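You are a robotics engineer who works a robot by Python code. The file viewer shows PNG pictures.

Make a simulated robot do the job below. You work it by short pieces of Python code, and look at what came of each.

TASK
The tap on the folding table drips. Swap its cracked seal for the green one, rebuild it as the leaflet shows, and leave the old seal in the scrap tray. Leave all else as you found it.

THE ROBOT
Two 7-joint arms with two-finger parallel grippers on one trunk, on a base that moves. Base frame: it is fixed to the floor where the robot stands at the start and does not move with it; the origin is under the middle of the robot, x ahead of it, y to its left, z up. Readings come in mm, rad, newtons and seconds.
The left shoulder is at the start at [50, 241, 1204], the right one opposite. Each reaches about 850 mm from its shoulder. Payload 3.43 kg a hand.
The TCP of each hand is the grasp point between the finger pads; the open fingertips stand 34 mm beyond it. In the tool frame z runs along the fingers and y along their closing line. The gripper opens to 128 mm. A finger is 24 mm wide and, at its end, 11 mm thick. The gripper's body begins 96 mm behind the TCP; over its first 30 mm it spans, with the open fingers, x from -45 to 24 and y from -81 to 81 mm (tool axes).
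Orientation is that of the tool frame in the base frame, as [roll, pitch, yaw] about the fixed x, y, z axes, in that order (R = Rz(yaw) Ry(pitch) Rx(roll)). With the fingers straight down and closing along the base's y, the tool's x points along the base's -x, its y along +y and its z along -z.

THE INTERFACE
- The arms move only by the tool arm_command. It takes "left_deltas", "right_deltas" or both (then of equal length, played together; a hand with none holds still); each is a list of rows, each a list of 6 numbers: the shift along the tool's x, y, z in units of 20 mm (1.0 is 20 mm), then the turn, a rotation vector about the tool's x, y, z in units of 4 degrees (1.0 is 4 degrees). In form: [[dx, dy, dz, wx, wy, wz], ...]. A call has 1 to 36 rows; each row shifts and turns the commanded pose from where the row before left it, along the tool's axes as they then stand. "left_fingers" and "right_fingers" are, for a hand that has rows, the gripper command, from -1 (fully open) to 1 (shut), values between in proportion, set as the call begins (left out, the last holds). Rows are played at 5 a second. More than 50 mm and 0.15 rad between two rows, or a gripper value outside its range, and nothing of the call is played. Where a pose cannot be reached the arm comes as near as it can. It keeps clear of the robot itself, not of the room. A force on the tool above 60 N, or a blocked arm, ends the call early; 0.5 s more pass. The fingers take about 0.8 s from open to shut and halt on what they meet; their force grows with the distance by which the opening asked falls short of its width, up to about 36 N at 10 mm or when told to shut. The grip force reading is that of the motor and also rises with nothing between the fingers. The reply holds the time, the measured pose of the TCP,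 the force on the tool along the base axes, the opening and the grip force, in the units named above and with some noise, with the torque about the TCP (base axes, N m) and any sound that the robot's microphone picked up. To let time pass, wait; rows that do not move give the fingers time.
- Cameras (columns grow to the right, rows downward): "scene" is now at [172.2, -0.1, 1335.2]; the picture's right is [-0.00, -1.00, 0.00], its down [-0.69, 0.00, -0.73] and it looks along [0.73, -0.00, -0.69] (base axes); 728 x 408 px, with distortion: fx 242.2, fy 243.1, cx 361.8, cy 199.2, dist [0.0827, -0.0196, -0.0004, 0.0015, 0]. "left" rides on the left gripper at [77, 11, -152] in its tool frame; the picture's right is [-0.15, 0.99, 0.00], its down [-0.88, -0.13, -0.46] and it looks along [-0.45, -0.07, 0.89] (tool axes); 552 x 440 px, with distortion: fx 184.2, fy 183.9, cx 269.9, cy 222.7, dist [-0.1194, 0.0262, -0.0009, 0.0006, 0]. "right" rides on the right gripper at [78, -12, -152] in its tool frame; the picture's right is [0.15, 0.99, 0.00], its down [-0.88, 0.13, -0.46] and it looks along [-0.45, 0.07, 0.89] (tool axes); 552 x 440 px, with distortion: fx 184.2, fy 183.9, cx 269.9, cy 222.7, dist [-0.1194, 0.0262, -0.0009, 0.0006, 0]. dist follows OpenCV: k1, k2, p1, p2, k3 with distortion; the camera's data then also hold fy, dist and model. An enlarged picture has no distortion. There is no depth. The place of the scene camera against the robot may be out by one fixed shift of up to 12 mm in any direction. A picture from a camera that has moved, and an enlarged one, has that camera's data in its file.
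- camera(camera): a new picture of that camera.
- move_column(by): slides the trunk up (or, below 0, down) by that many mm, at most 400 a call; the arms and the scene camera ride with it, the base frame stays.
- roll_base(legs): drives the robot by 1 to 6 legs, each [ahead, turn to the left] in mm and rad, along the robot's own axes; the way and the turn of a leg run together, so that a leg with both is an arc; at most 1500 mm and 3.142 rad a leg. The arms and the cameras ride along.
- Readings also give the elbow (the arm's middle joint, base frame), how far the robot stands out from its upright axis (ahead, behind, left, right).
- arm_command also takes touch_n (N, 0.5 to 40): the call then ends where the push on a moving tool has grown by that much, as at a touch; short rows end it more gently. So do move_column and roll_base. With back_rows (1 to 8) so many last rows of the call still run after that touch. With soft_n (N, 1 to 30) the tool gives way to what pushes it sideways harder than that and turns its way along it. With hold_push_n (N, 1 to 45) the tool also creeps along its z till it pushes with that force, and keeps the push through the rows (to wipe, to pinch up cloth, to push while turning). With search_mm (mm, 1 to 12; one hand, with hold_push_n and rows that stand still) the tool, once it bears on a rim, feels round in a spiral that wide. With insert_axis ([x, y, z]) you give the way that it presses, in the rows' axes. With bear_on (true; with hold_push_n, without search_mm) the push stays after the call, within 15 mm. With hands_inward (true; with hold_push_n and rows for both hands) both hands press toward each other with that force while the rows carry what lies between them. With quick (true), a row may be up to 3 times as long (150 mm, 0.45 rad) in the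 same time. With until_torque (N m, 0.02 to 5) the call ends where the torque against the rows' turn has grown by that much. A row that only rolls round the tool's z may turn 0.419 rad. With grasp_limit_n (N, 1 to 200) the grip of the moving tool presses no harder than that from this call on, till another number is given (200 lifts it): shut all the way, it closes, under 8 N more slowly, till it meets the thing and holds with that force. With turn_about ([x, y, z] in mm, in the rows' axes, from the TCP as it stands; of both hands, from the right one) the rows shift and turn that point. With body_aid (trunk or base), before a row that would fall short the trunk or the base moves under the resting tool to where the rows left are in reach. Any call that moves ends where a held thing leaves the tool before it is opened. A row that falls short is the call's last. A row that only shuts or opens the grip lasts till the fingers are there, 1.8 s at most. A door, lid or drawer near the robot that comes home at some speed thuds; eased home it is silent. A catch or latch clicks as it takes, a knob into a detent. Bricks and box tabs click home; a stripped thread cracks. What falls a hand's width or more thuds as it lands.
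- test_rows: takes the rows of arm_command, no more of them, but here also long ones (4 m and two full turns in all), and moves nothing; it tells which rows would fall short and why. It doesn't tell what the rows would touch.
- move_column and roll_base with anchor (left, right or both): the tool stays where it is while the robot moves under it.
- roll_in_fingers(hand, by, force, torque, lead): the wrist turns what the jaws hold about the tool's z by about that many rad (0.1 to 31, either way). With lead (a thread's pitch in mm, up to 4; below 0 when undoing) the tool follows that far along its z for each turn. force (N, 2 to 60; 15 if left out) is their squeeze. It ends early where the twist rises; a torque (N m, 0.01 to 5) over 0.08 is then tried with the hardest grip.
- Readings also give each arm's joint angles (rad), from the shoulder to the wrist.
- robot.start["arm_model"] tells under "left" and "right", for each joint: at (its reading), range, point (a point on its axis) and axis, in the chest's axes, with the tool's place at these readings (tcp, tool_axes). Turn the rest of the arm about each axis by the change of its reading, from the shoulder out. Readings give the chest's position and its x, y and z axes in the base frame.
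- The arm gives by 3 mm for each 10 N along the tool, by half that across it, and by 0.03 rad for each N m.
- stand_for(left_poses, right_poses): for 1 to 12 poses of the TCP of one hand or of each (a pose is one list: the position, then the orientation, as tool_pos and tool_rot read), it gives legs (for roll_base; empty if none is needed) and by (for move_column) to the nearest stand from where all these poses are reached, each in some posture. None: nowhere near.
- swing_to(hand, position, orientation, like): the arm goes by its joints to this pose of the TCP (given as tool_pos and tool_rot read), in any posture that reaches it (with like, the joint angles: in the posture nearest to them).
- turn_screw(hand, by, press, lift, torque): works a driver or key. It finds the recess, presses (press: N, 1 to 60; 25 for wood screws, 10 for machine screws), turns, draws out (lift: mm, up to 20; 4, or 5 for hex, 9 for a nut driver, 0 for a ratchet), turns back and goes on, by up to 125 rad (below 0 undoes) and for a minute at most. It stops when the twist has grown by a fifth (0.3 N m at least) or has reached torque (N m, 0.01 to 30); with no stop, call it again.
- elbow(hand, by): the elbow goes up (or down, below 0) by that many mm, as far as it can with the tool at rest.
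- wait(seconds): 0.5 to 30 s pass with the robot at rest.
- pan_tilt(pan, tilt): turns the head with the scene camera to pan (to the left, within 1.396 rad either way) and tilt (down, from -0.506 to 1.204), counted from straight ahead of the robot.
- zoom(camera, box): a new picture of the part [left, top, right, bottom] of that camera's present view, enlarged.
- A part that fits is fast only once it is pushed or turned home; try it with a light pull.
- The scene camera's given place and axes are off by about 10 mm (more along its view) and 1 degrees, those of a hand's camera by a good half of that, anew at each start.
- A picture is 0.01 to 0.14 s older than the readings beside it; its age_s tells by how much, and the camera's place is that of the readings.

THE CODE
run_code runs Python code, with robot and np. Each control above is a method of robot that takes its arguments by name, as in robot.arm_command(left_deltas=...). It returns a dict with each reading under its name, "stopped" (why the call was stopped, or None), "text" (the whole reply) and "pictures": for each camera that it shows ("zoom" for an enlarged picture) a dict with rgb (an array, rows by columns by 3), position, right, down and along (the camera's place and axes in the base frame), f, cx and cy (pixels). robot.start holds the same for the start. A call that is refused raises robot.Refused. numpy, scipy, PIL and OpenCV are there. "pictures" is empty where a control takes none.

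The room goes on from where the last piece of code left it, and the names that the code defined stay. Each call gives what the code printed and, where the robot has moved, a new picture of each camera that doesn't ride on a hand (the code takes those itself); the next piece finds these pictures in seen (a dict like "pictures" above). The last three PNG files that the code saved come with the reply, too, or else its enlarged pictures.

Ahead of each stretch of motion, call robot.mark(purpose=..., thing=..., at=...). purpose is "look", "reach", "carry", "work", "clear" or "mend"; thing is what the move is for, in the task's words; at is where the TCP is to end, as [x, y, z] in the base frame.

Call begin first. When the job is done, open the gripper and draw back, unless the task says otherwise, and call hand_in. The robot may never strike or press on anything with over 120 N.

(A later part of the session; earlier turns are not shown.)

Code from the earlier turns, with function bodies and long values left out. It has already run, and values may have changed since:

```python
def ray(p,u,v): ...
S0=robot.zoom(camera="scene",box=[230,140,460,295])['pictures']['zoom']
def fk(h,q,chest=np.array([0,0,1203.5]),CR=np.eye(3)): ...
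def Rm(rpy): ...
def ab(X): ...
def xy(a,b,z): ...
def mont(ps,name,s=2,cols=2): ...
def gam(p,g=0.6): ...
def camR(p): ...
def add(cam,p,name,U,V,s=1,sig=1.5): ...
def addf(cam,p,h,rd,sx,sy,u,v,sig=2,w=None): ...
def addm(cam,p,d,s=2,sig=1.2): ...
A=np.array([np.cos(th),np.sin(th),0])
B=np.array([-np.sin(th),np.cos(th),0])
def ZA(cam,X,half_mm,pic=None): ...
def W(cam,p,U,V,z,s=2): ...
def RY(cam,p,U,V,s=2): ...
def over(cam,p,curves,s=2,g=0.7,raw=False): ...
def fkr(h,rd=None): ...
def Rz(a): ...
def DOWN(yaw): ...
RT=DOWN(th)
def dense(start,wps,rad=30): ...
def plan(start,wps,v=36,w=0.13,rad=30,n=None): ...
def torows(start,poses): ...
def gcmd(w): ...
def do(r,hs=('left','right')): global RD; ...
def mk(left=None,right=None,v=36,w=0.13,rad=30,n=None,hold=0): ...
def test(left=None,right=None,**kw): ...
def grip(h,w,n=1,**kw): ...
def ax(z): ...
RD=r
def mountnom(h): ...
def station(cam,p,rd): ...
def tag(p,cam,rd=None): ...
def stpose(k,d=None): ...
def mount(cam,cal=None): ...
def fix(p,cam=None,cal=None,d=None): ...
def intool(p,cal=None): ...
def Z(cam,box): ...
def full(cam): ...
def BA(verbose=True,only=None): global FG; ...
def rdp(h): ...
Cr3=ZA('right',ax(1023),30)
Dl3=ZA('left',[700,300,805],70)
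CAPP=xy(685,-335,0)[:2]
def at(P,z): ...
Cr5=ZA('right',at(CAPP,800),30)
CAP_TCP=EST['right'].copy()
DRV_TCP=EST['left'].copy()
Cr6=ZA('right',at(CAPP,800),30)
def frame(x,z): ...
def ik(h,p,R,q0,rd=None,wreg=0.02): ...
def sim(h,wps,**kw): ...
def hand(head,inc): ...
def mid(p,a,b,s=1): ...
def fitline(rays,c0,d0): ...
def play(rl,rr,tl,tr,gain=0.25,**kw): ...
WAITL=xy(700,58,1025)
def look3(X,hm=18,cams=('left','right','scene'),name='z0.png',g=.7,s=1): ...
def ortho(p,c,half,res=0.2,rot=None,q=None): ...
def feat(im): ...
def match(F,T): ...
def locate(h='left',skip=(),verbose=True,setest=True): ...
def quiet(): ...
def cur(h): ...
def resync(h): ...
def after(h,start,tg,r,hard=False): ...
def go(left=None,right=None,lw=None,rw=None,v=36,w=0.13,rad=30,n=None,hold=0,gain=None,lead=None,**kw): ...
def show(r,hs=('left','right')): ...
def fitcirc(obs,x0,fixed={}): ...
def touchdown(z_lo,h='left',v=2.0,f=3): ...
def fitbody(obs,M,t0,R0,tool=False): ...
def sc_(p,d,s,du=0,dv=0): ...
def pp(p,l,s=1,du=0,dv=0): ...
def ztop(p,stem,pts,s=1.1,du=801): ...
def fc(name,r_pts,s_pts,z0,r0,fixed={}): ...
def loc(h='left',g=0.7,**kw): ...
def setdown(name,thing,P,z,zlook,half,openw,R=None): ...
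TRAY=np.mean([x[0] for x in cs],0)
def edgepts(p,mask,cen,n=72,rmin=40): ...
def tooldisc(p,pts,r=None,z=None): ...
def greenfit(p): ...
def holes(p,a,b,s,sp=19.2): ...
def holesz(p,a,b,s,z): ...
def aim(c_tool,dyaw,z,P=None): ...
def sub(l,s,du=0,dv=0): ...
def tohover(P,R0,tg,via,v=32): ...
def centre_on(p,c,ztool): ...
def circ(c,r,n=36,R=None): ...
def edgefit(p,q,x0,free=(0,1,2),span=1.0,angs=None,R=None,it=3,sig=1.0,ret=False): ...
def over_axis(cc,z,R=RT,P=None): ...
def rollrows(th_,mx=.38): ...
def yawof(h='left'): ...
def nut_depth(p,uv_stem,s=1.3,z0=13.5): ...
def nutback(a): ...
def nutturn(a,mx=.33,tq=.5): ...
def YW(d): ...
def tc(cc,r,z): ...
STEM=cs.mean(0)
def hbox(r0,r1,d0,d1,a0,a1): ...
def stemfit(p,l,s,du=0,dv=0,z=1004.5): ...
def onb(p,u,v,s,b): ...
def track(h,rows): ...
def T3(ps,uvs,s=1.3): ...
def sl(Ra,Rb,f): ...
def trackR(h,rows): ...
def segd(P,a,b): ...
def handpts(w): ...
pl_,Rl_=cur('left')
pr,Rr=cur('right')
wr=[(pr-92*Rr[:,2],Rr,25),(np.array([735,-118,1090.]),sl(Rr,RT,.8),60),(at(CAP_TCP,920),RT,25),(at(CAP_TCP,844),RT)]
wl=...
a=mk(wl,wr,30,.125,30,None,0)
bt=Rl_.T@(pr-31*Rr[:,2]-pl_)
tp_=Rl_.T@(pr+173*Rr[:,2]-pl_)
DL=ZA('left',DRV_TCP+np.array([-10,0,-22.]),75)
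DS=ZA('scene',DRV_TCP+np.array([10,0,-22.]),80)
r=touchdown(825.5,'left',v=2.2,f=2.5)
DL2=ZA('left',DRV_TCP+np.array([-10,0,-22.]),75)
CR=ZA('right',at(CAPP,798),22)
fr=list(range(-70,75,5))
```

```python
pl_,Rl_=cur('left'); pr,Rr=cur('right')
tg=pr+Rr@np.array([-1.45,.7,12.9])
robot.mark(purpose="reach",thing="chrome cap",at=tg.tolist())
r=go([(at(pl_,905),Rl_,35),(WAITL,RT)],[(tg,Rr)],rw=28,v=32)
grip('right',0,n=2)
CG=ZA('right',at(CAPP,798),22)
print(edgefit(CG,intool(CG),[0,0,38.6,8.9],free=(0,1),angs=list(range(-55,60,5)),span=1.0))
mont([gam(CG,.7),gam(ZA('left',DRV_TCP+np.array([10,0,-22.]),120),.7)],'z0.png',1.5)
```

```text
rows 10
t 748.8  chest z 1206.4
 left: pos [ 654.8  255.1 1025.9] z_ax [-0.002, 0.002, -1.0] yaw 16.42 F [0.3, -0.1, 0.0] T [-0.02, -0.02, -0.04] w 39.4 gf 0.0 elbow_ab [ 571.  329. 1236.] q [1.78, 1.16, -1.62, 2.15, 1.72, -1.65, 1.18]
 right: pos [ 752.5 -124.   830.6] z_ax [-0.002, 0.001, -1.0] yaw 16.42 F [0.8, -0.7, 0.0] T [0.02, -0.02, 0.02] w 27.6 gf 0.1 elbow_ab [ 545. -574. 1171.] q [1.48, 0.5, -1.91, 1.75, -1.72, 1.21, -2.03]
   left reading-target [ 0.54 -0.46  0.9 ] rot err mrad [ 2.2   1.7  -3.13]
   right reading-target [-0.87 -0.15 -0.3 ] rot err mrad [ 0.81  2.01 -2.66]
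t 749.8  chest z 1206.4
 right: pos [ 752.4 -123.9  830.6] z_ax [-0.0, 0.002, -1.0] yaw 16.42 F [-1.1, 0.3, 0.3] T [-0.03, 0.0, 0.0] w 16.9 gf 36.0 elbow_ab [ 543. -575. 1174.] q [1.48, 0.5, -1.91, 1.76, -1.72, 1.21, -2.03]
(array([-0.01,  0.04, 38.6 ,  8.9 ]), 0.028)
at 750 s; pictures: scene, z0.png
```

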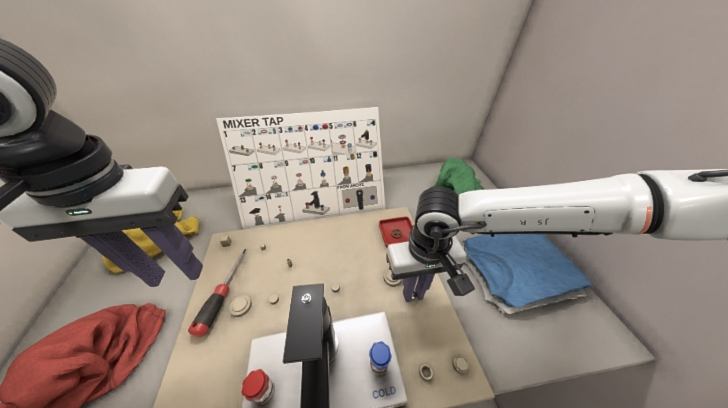

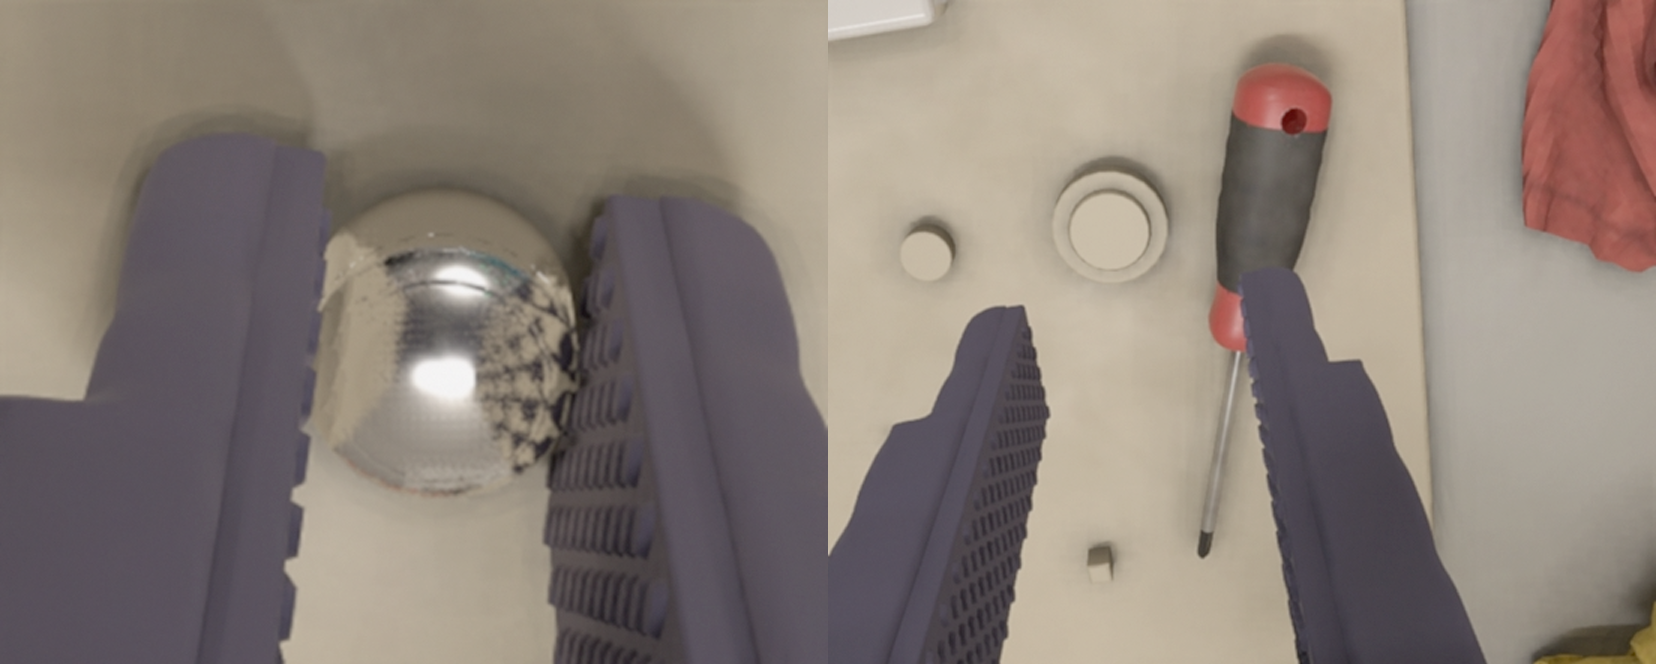

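```python
pr,Rr=cur('right')
TC=np.array([627.7,49.4,1070.])
robot.mark(purpose="carry",thing="chrome cap",at=[627.5,49.5,1050.5])
r=go(None,[(at(pr,960),RT,50),(at(TC,1098)-B*60+A*20,RT,45),(at(TC,1090),RT,10),(TC,RT)],v=30)
CH=[ZA(c_,at(TC,1025),20) for c_ in('left','right','scene')]; CH.append(ZA('right',at(TC,1012)-A*20,52))
mont([gam(p,.65) for p in CH],'z0.png',1.35)
```

```text
rows 16
t 753.3  chest z 1206.2
 right: pos [ 628.4   49.2 1069.5] z_ax [-0.0, 0.002, -1.0] yaw 16.42 F [-0.5, 0.2, 0.2] T [-0.03, 0.01, 0.02] w 16.9 gf 35.5 elbow_ab [ 583. -429. 1311.] q [1.92, 0.01, -1.56, 1.73, -1.23, 1.53, -1.61]
   right reading-target [ 0.7 -0.2 -0.5] rot err mrad [ 1.53  0.45 -3.13]
at 753 s; pictures: scene, z0.png
```

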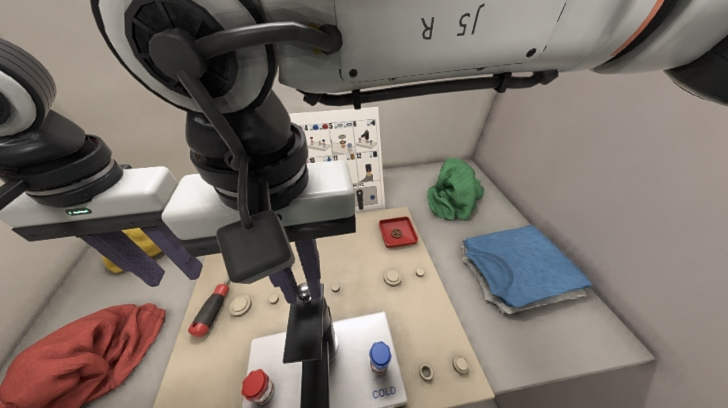

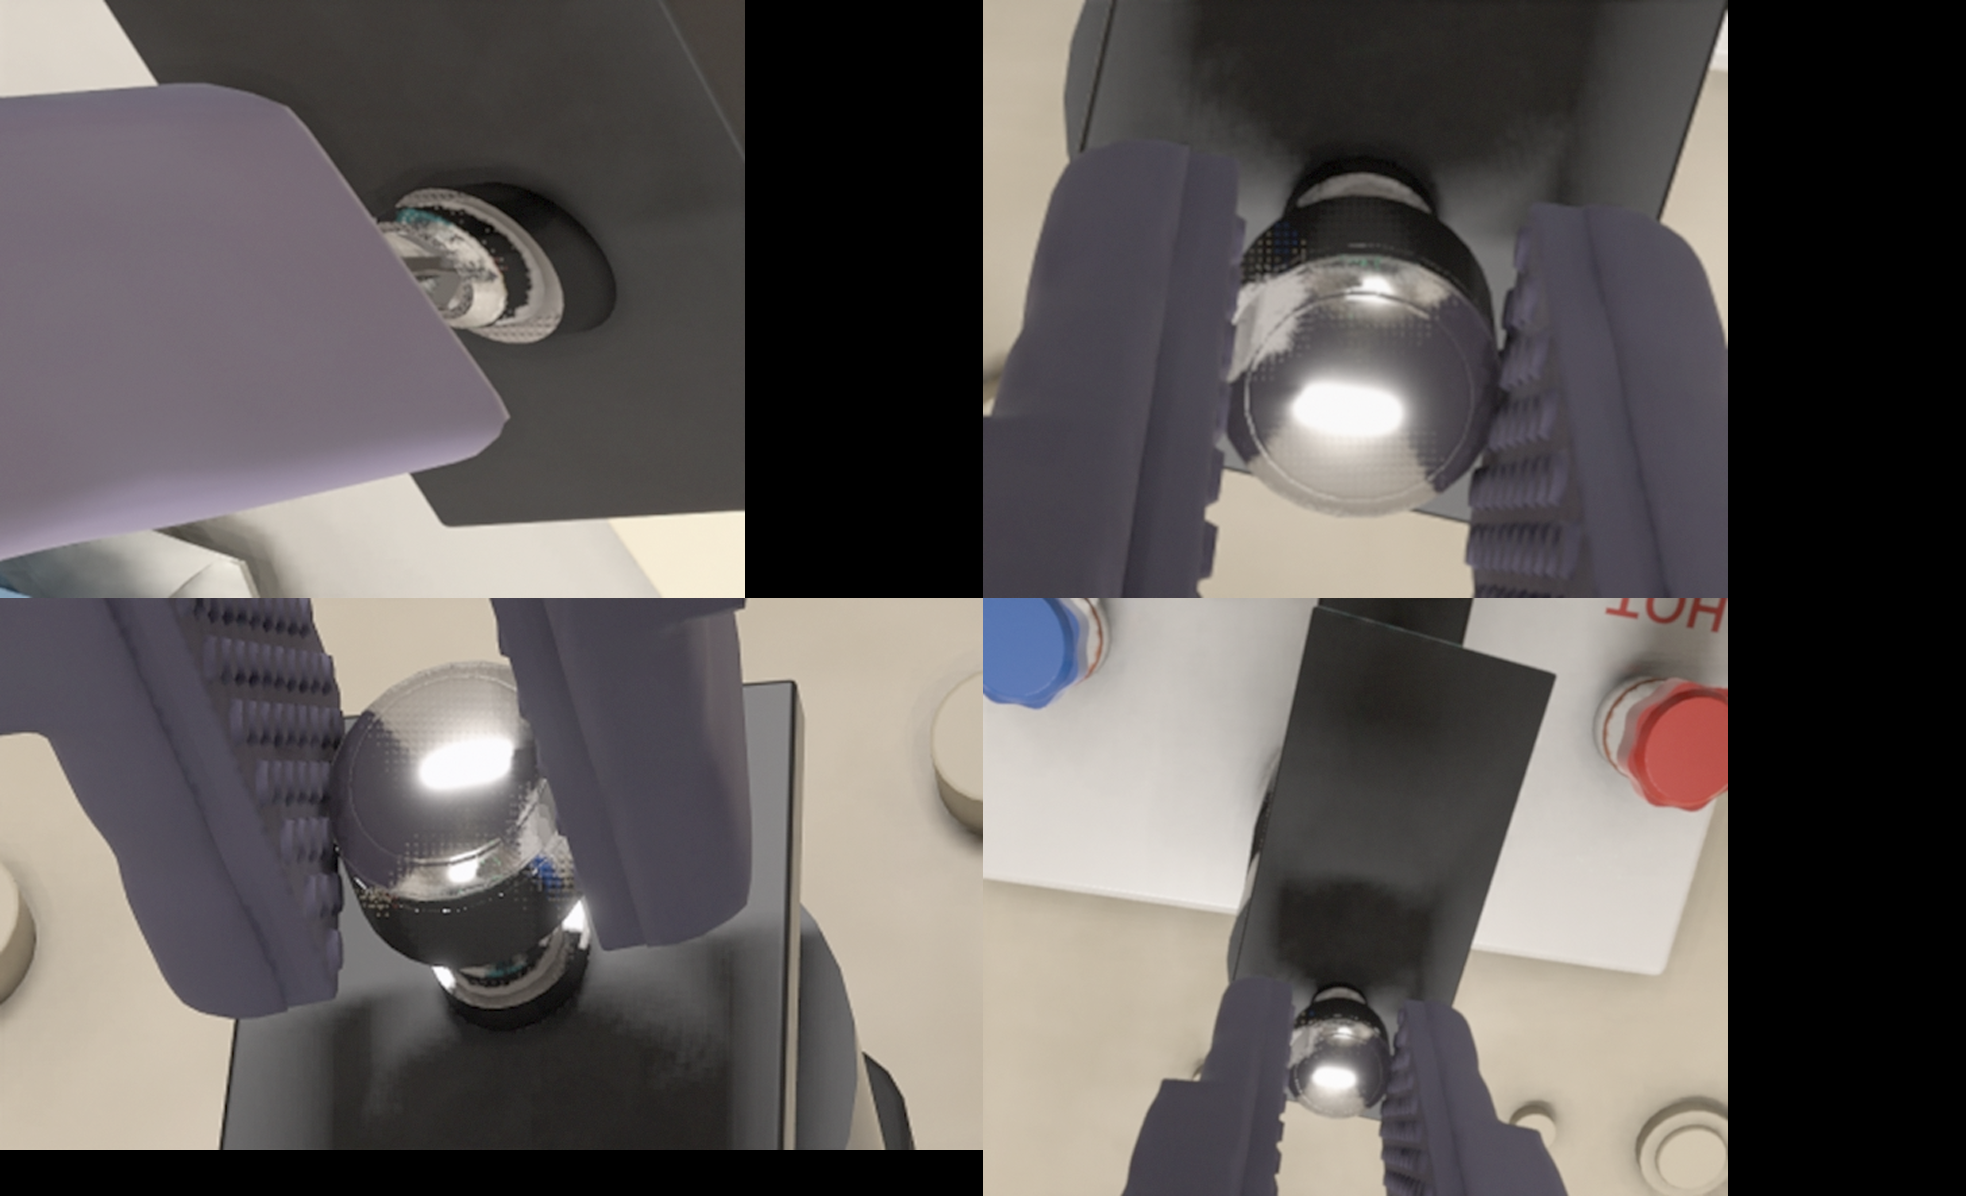

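```python
p=CH[1]; q=intool(p); an=list(range(-50,55,4))
cc=edgefit(p,q,[0,0,38.6,8.9],free=(0,1),angs=an,span=.8); print('cap',cc)
o,d=ray(q,*sub([(1362-983,172)],1.35)[0]); X=o+d*(53.4-o[2])/d[2]; print(X)
bb=edgefit(p,q,[X[0]-5.9,X[1],53.4,5.9],free=(0,1),angs=list(range(-45,50,4)),span=.35); print('boss',bb)
# lever pose in the right tool
obs=sc_(CH[3],{'FR':(1311,607),'FL':(1555,675)},1.35,983,598)
for k,(pp_,n_,u,v) in enumerate(obs):
    o,d=ray(intool(pp_),u,v); print(n_,[ (o+d*(z-o[2])/d[2]).round(2) for z in(57,58)])
# scene view
ps=CH[2]
c1=edgefit(ps,fix(ps),[*W(None,ps,470,965-598,1031.1,1.35)[:2]+A[:2]*8.9,1031.1,8.9],free=(0,1),angs=list(range(140,240,4)),span=.6)
c2=edgefit(ps,fix(ps),[*W(None,ps,500,1008-598,1016.3,1.35)[:2]+A[:2]*5.9,1016.3,5.9],free=(0,1),angs=list(range(140,260,4)),span=.4); print('scene',c1,c2)
mont([over('right',dict(q,rgb=p['rgb']),[circ(cc[0][:3],8.9),circ(bb[0][:3],5.9)],1.35,.55,raw=True),over('scene',ps,[circ(c1[0][:3],8.9),circ(c2[0][:3],5.9)],1.35,.55)],'z0.png',1)
```

```text
cap (array([ 0.3 , -0.05, 38.6 ,  8.9 ]), 0.03)
[ 5.55 -0.5  53.4 ]
boss (array([-0.38,  0.23, 53.4 ,  5.9 ]), 0.019)
FR [array([ 66.9 , -14.47,  57.  ]), array([ 66.88, -14.49,  58.  ])]
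FL [array([62.96, 26.64, 57.  ]), array([62.92, 26.84, 58.  ])]
scene (array([ 627.19,   49.32, 1031.1 ,    8.9 ]), 0.035) (array([ 627.71,   49.82, 1016.3 ,    5.9 ]), 0.035)
at 753 s; pictures: z0.png
```

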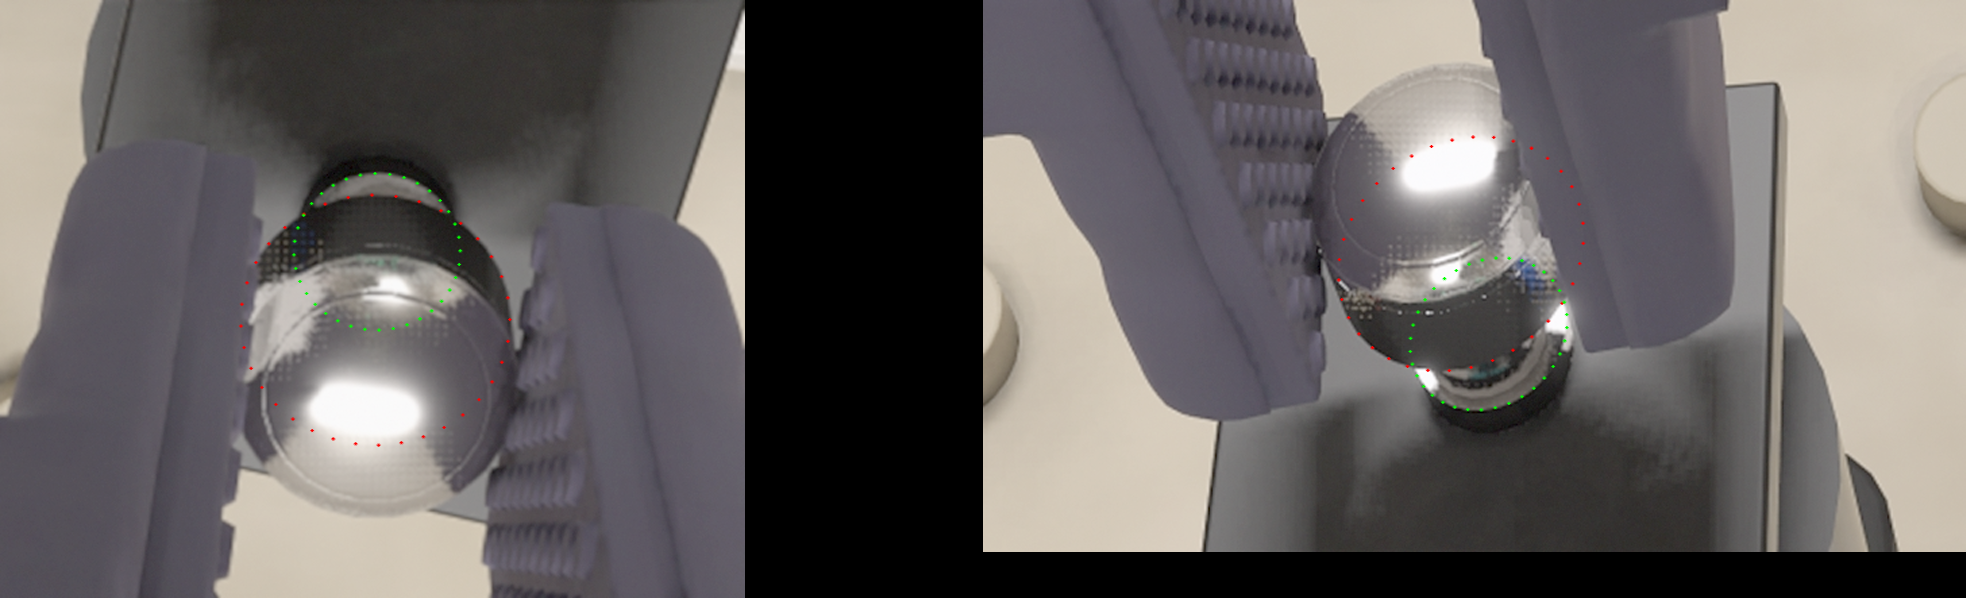

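```python
pr,Rr=cur('right'); P_=pr+Rr@np.array([-.6,.3,0])
r=go(None,[(at(P_,pr[2]-3),Rr,1),(at(P_,1046.5),Rr)],v=2.6,touch_n=8)
CI=[ZA(c_,at(TC,1018),20) for c_ in('left','right','scene')]
mont([gam(p,.65) for p in CI]+[gam(Cr3,.65)],'z0.png',1.35)
```

```text
rows 12
t 756.5 STOPPED: stopped in row 12 (right hand): the force on the tool changed by as much as was asked; the commanded pose now lies on the row's line, as far along as the tool got chest z 1206.1
 right: pos [ 628.2   48.4 1050.2] z_ax [-0.0, 0.002, -1.0] yaw 16.42 F [0.0, 0.2, 1.5] T [-0.03, -0.03, -0.01] w 16.9 gf 35.8 elbow_ab [ 589. -432. 1301.] q [1.89, 0.01, -1.59, 1.74, -1.26, 1.5, -1.6]
  ['heard: snap']
   right reading-target [-0.13 -1.42  3.7 ] rot err mrad [ 1.3   0.38 -2.66]
at 756 s; pictures: scene, z0.png
```

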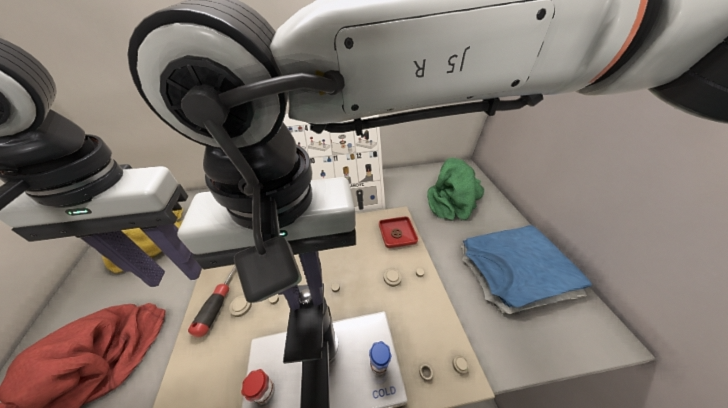

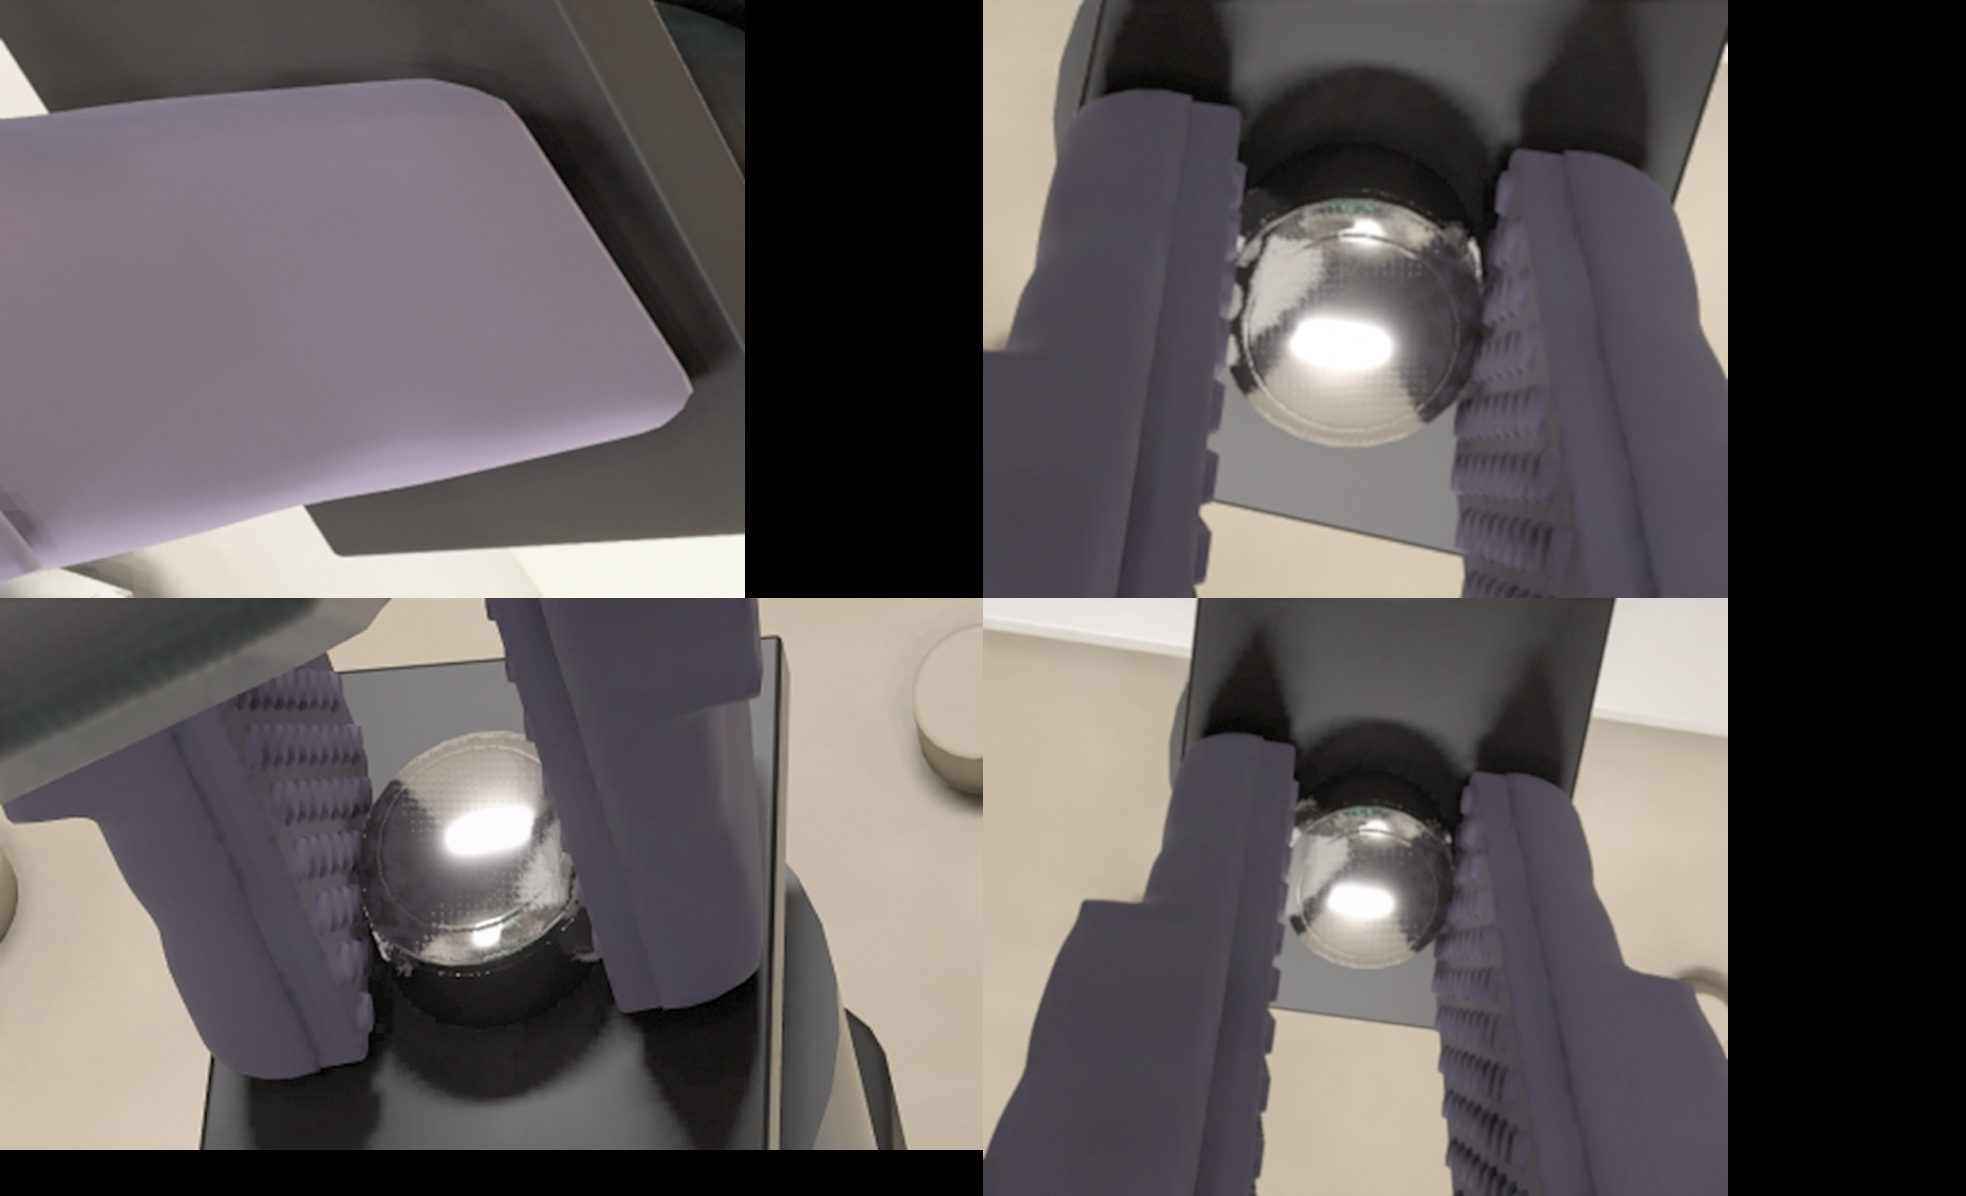

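```python
robot.mark(purpose="work",thing="chrome cap",at=[628,49.5,1051])
pr,Rr=cur('right')
r=go(None,[(pr+np.array([0,0,.8]),Rr)],n=2,hold=3)
print(' | '.join(l for l in r['text'].split('\n') if 'mean' in l or 'heard' in l)); quiet()
```

```text
rows 5
t 757.5  chest z 1206.2
 right: pos [ 628.2   48.4 1050.2] z_ax [-0.0, 0.002, -1.0] yaw 16.42 F [-0.2, 0.0, 0.6] T [0.03, -0.02, 0.01] w 16.9 gf 35.9 elbow_ab [ 589. -432. 1301.] q [1.89, 0.01, -1.59, 1.75, -1.26, 1.5, -1.6]
   right reading-target [-0.13 -1.42 -0.8 ] rot err mrad [ 1.3   0.38 -2.66]
left_mean force: [-0.17, 0.15, 0.05] | right_mean force: [0.13, 0.25, 0.97]
at 758 s; pictures: scene, q.png
```

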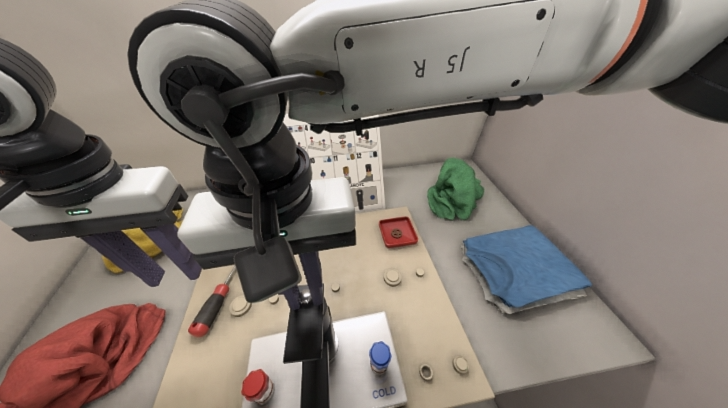

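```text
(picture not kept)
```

```python
pr,Rr=cur('right')
r=go(None,[(pr+np.array([0,0,.8]),Rr)],n=2,hold=3)
print(' | '.join(l for l in r['text'].split('\n') if 'mean' in l or 'heard' in l))
CJ=[ZA(c_,at(TC,1018),20) for c_ in('left','right')]
mont([gam(p,.65) for p in CJ],'z0.png',1.35)
```

```text
rows 5
t 758.6  chest z 1206.1
 right: pos [ 627.7   48.3 1050.6] z_ax [0.0, 0.003, -1.0] yaw 16.54 F [1.0, 0.1, -2.8] T [0.0, -0.12, -0.01] w 16.9 gf 36.1 elbow_ab [ 588. -429. 1304.] q [1.89, 0.01, -1.59, 1.75, -1.26, 1.5, -1.6]
   right reading-target [-0.6  -1.23 -1.04] rot err mrad [ 2.35 -0.35 -0.26]
left_mean force: [0.01, -0.12, 0.28] | right_mean force: [1.5, -0.01, -2.17]
at 759 s; pictures: scene, z0.png
```

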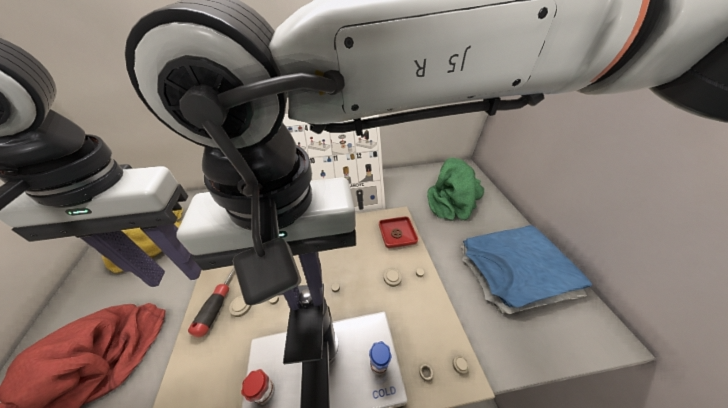

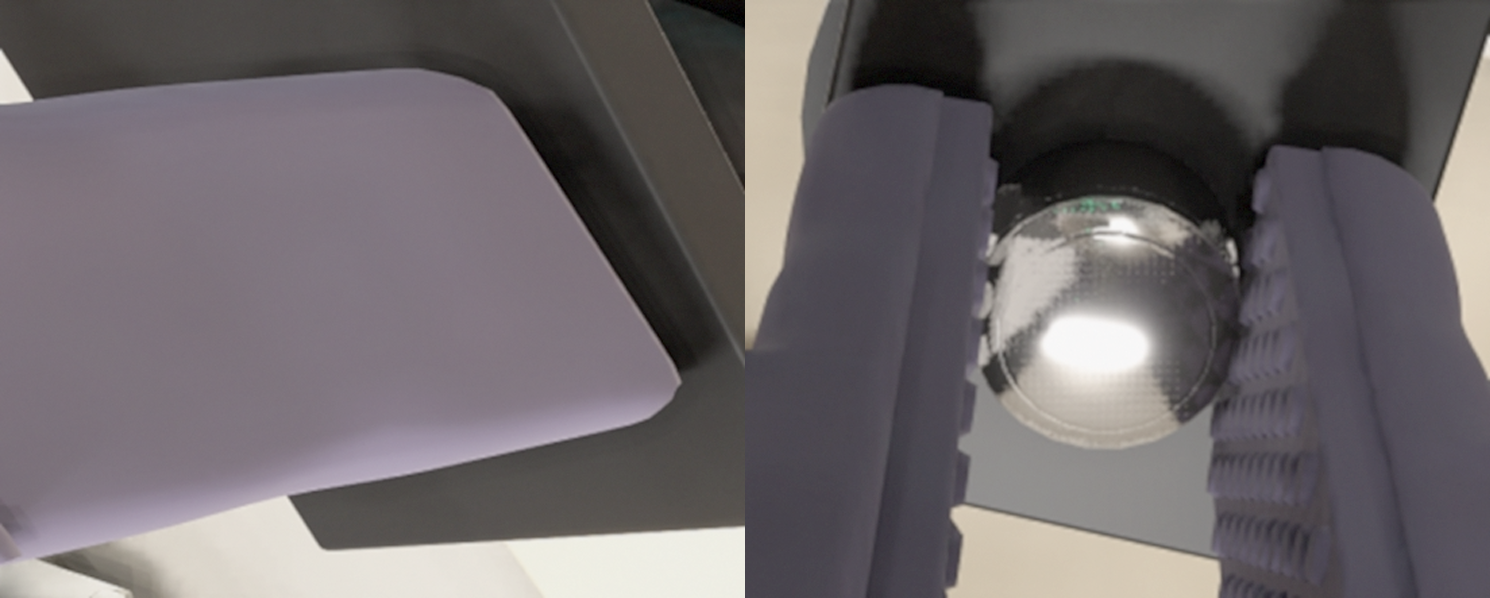

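```python
pr,Rr=cur('right'); END=xy(660,-360,1090)
robot.mark(purpose="clear",thing="chrome cap",at=END.tolist())
r=go(None,[(at(pr,1096),Rr,25),(END,RT)],rw=60,v=30,lead={'right':1})
F_=[ZA(c_,at(STEM,975)-A*20,62) for c_ in('left','right','scene')]; F_.append(ZA('right',at(TRAY,795),50))
mont([gam(p,.6) for p in F_],'z0.png',1.35)
F2=[ZA(c_,at(STEM,1016),20) for c_ in('left','right')]
mont([gam(p,.6) for p in F2],'z1.png',1.35)
pS=robot.camera(camera='scene')['pictures']['scene']
mont([gam(S0,.8),gam(pS,.8)],'z2.png',1.35)
```

```text
rows 13
t 762.2  chest z 1205.9
 right: pos [ 734.1 -156.  1089.5] z_ax [0.002, 0.004, -1.0] yaw 16.54 F [0.4, -0.1, 0.9] T [0.02, 0.01, 0.02] w 60.1 gf 0.0 elbow_ab [ 502. -614. 1284.] q [1.87, 0.67, -1.54, 1.91, -1.27, 1.69, -2.07]
   right reading-target [-1.24  0.44 -0.5 ] rot err mrad [ 4.3  -1.85 -1.13]
at 762 s; pictures: scene, z0.png, z1.png, z2.png
```

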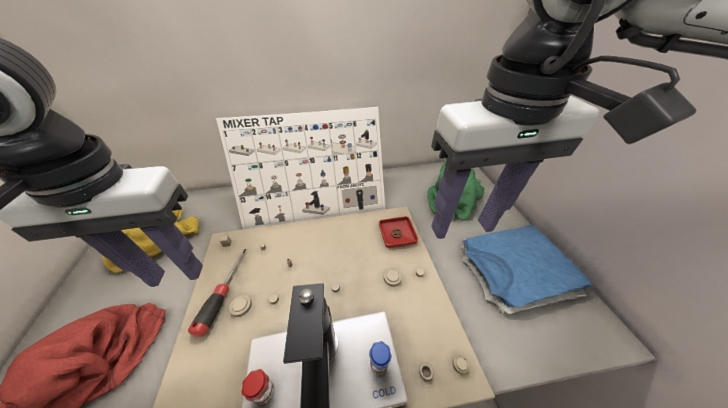

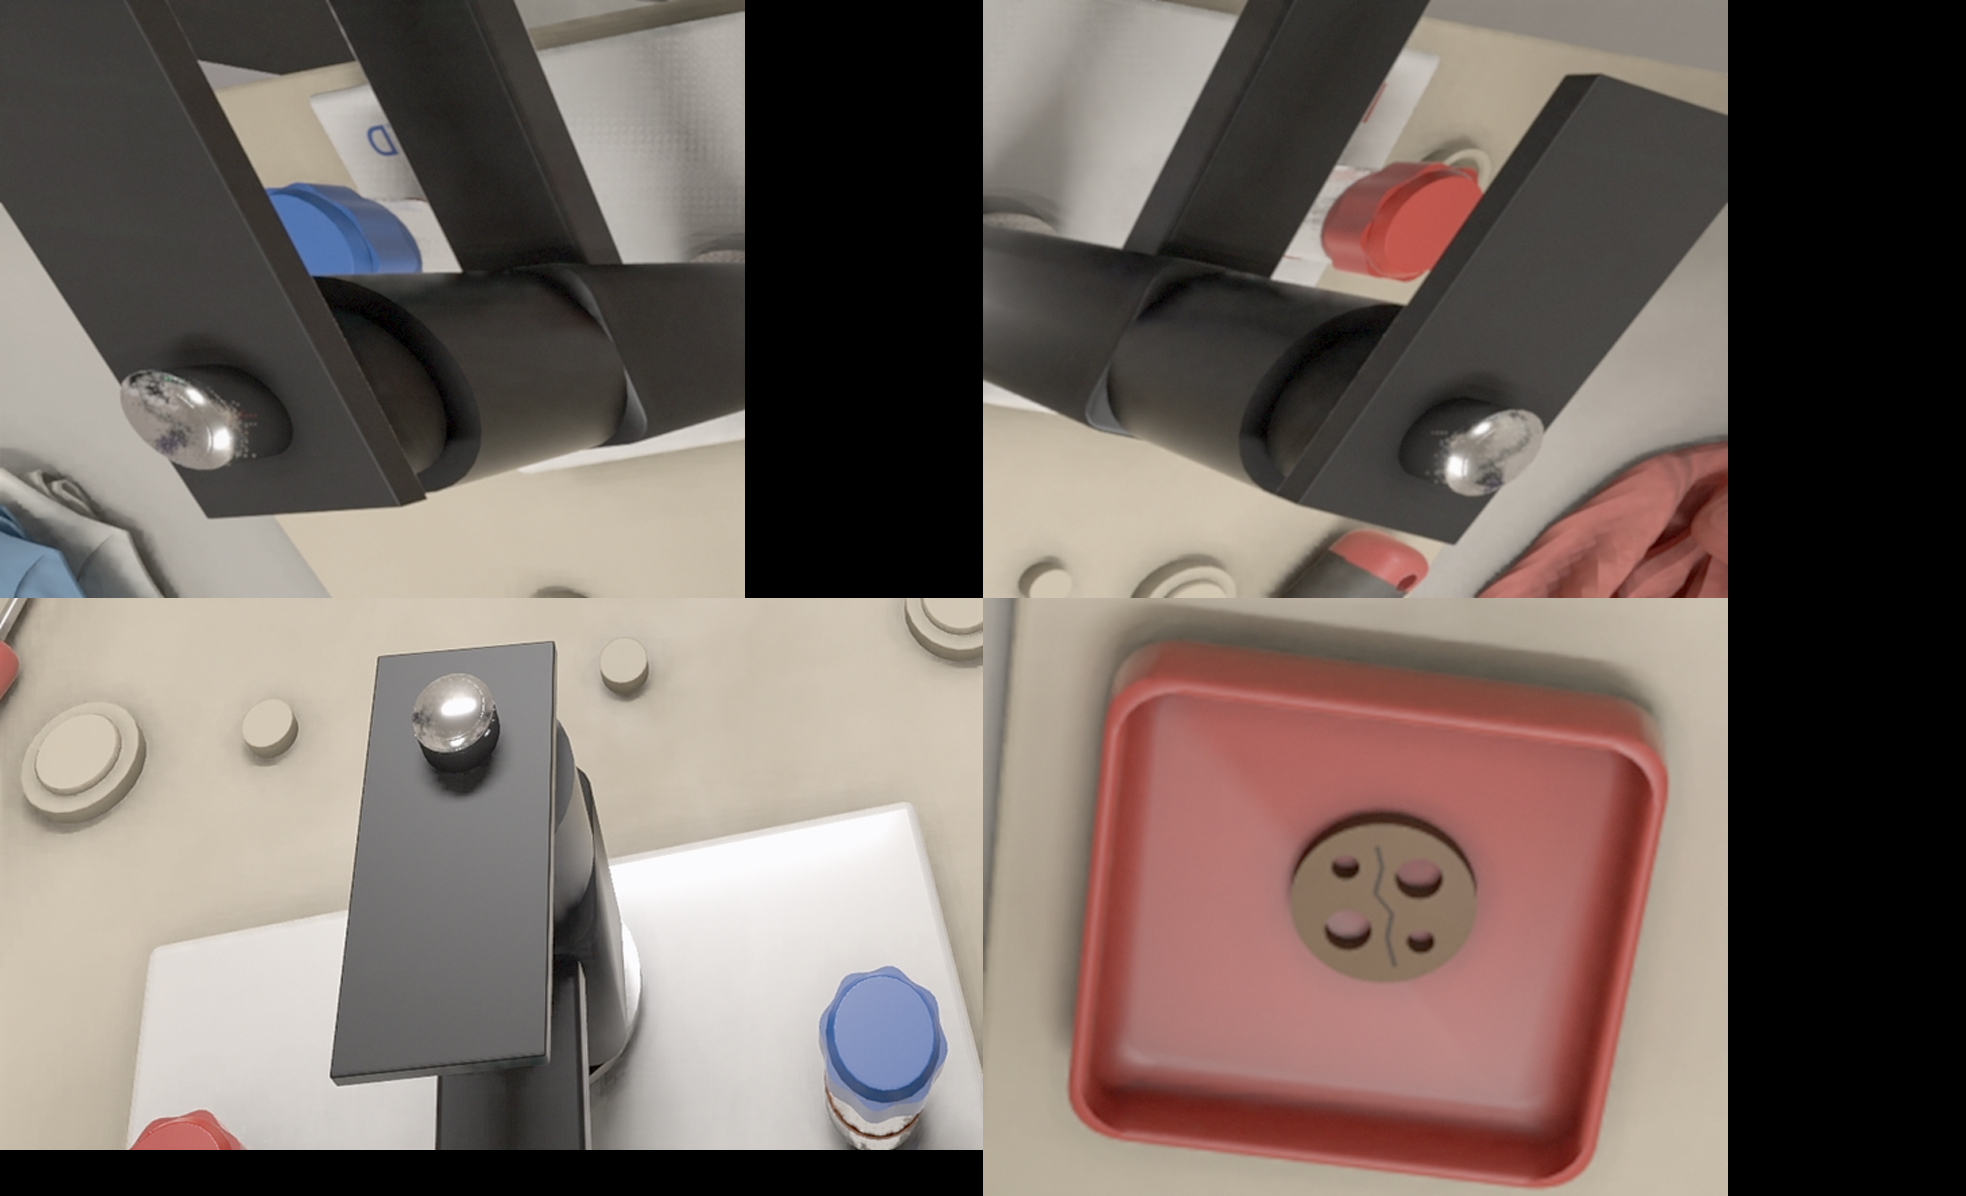

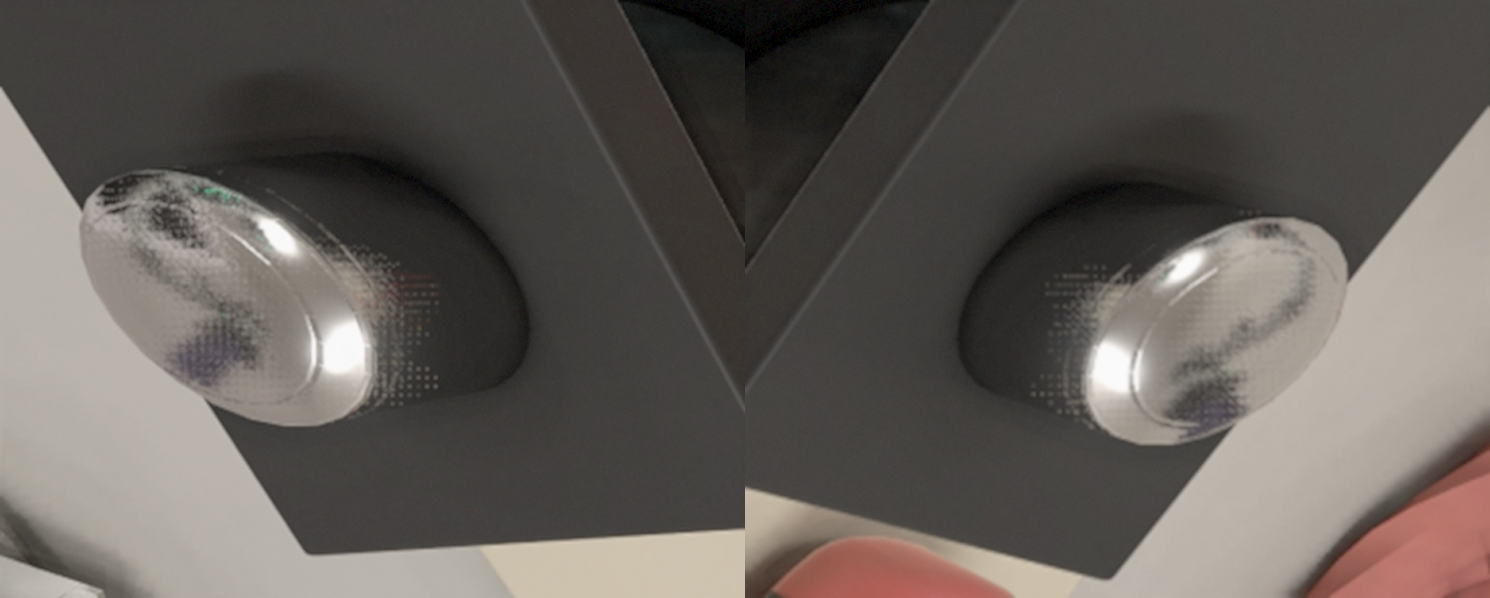

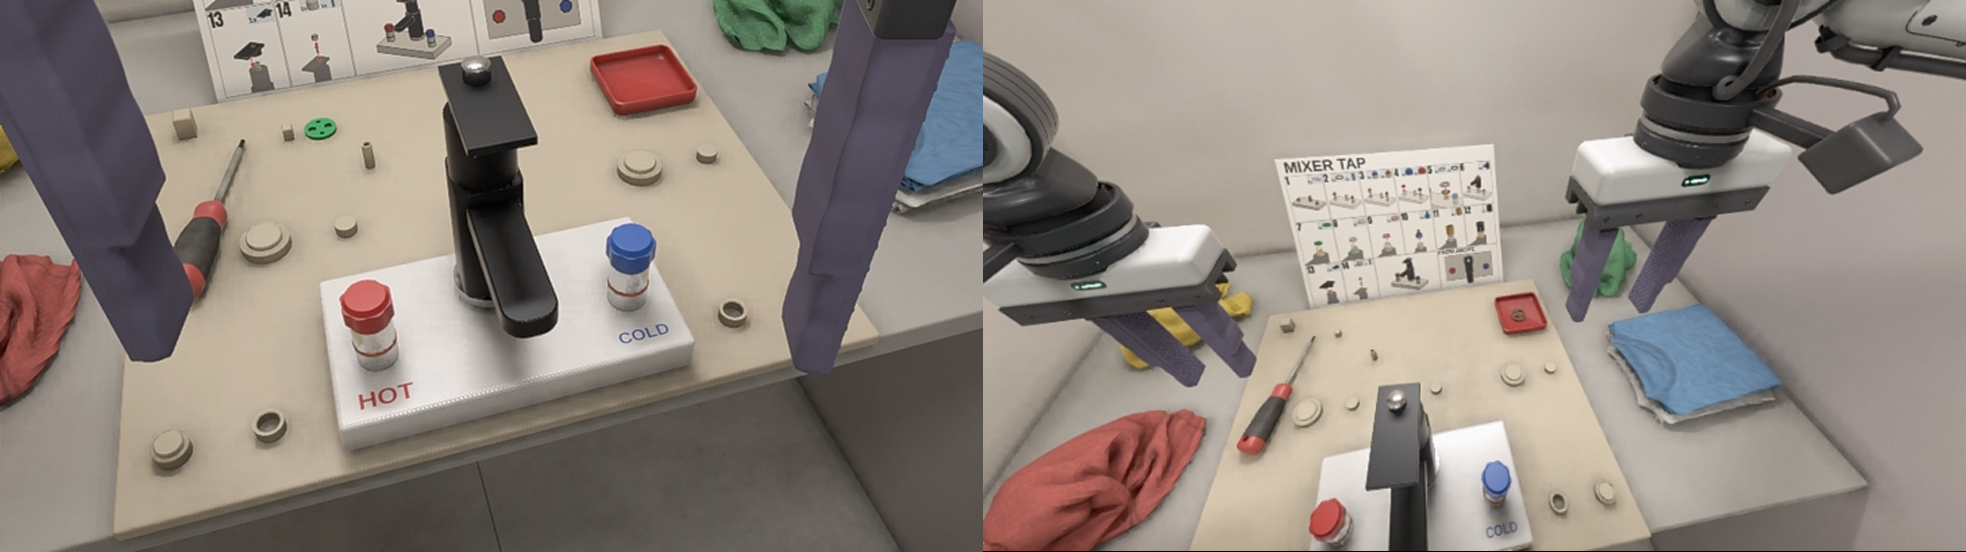

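```python
a1=Z('scene',[222,150,310,232]); a2=Z('scene',[298,145,390,222])
mont([gam(a1,1),gam(a2,1)],'z0.png',1.35)
print(RD['left_gripper_width'],RD['right_gripper_width'],RD['left_tool_pos'],RD['right_tool_pos'])
```

```text
39.4 60.1 [655.0, 255.3, 1025.6] [734.1, -156.0, 1089.5]
at 762 s; pictures: z0.png
```

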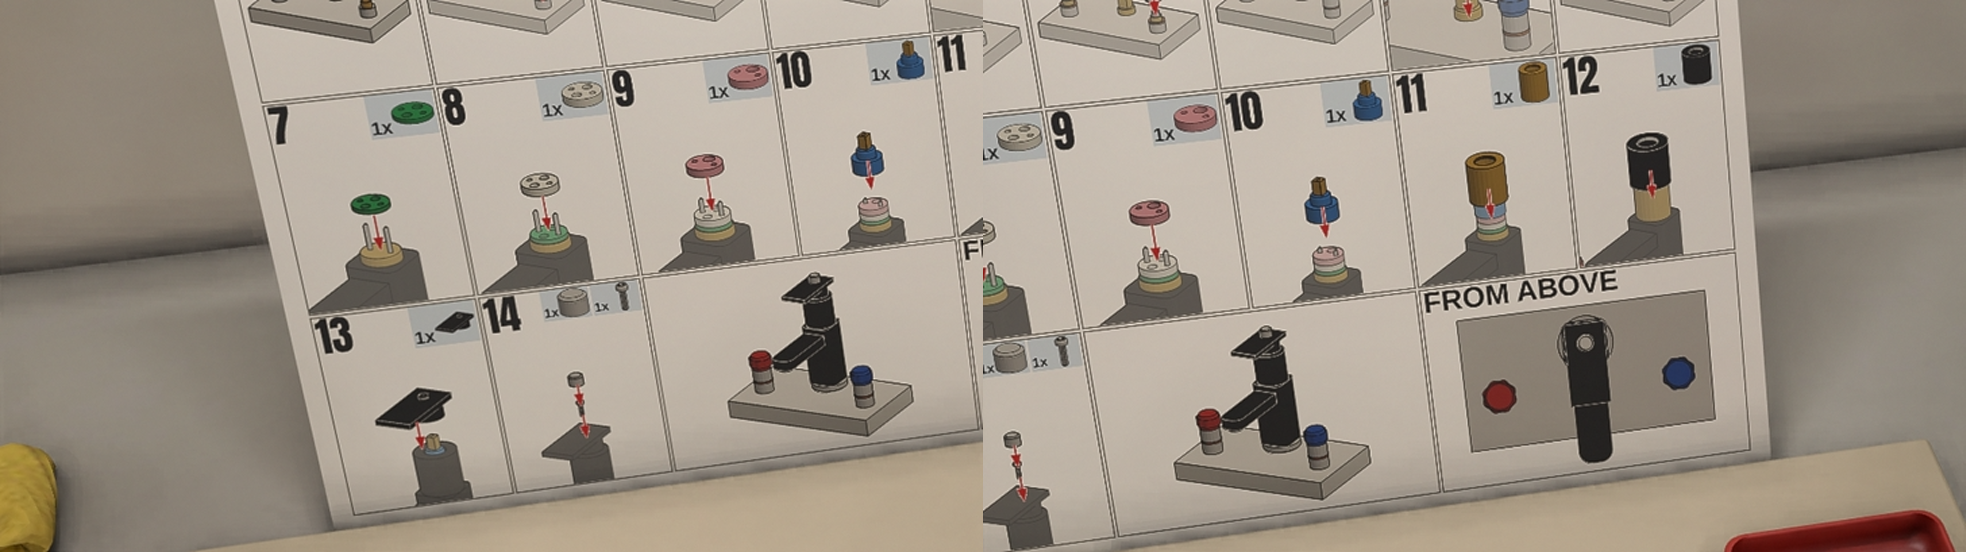

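Request:
hand_in()

```text
Handed in.
```

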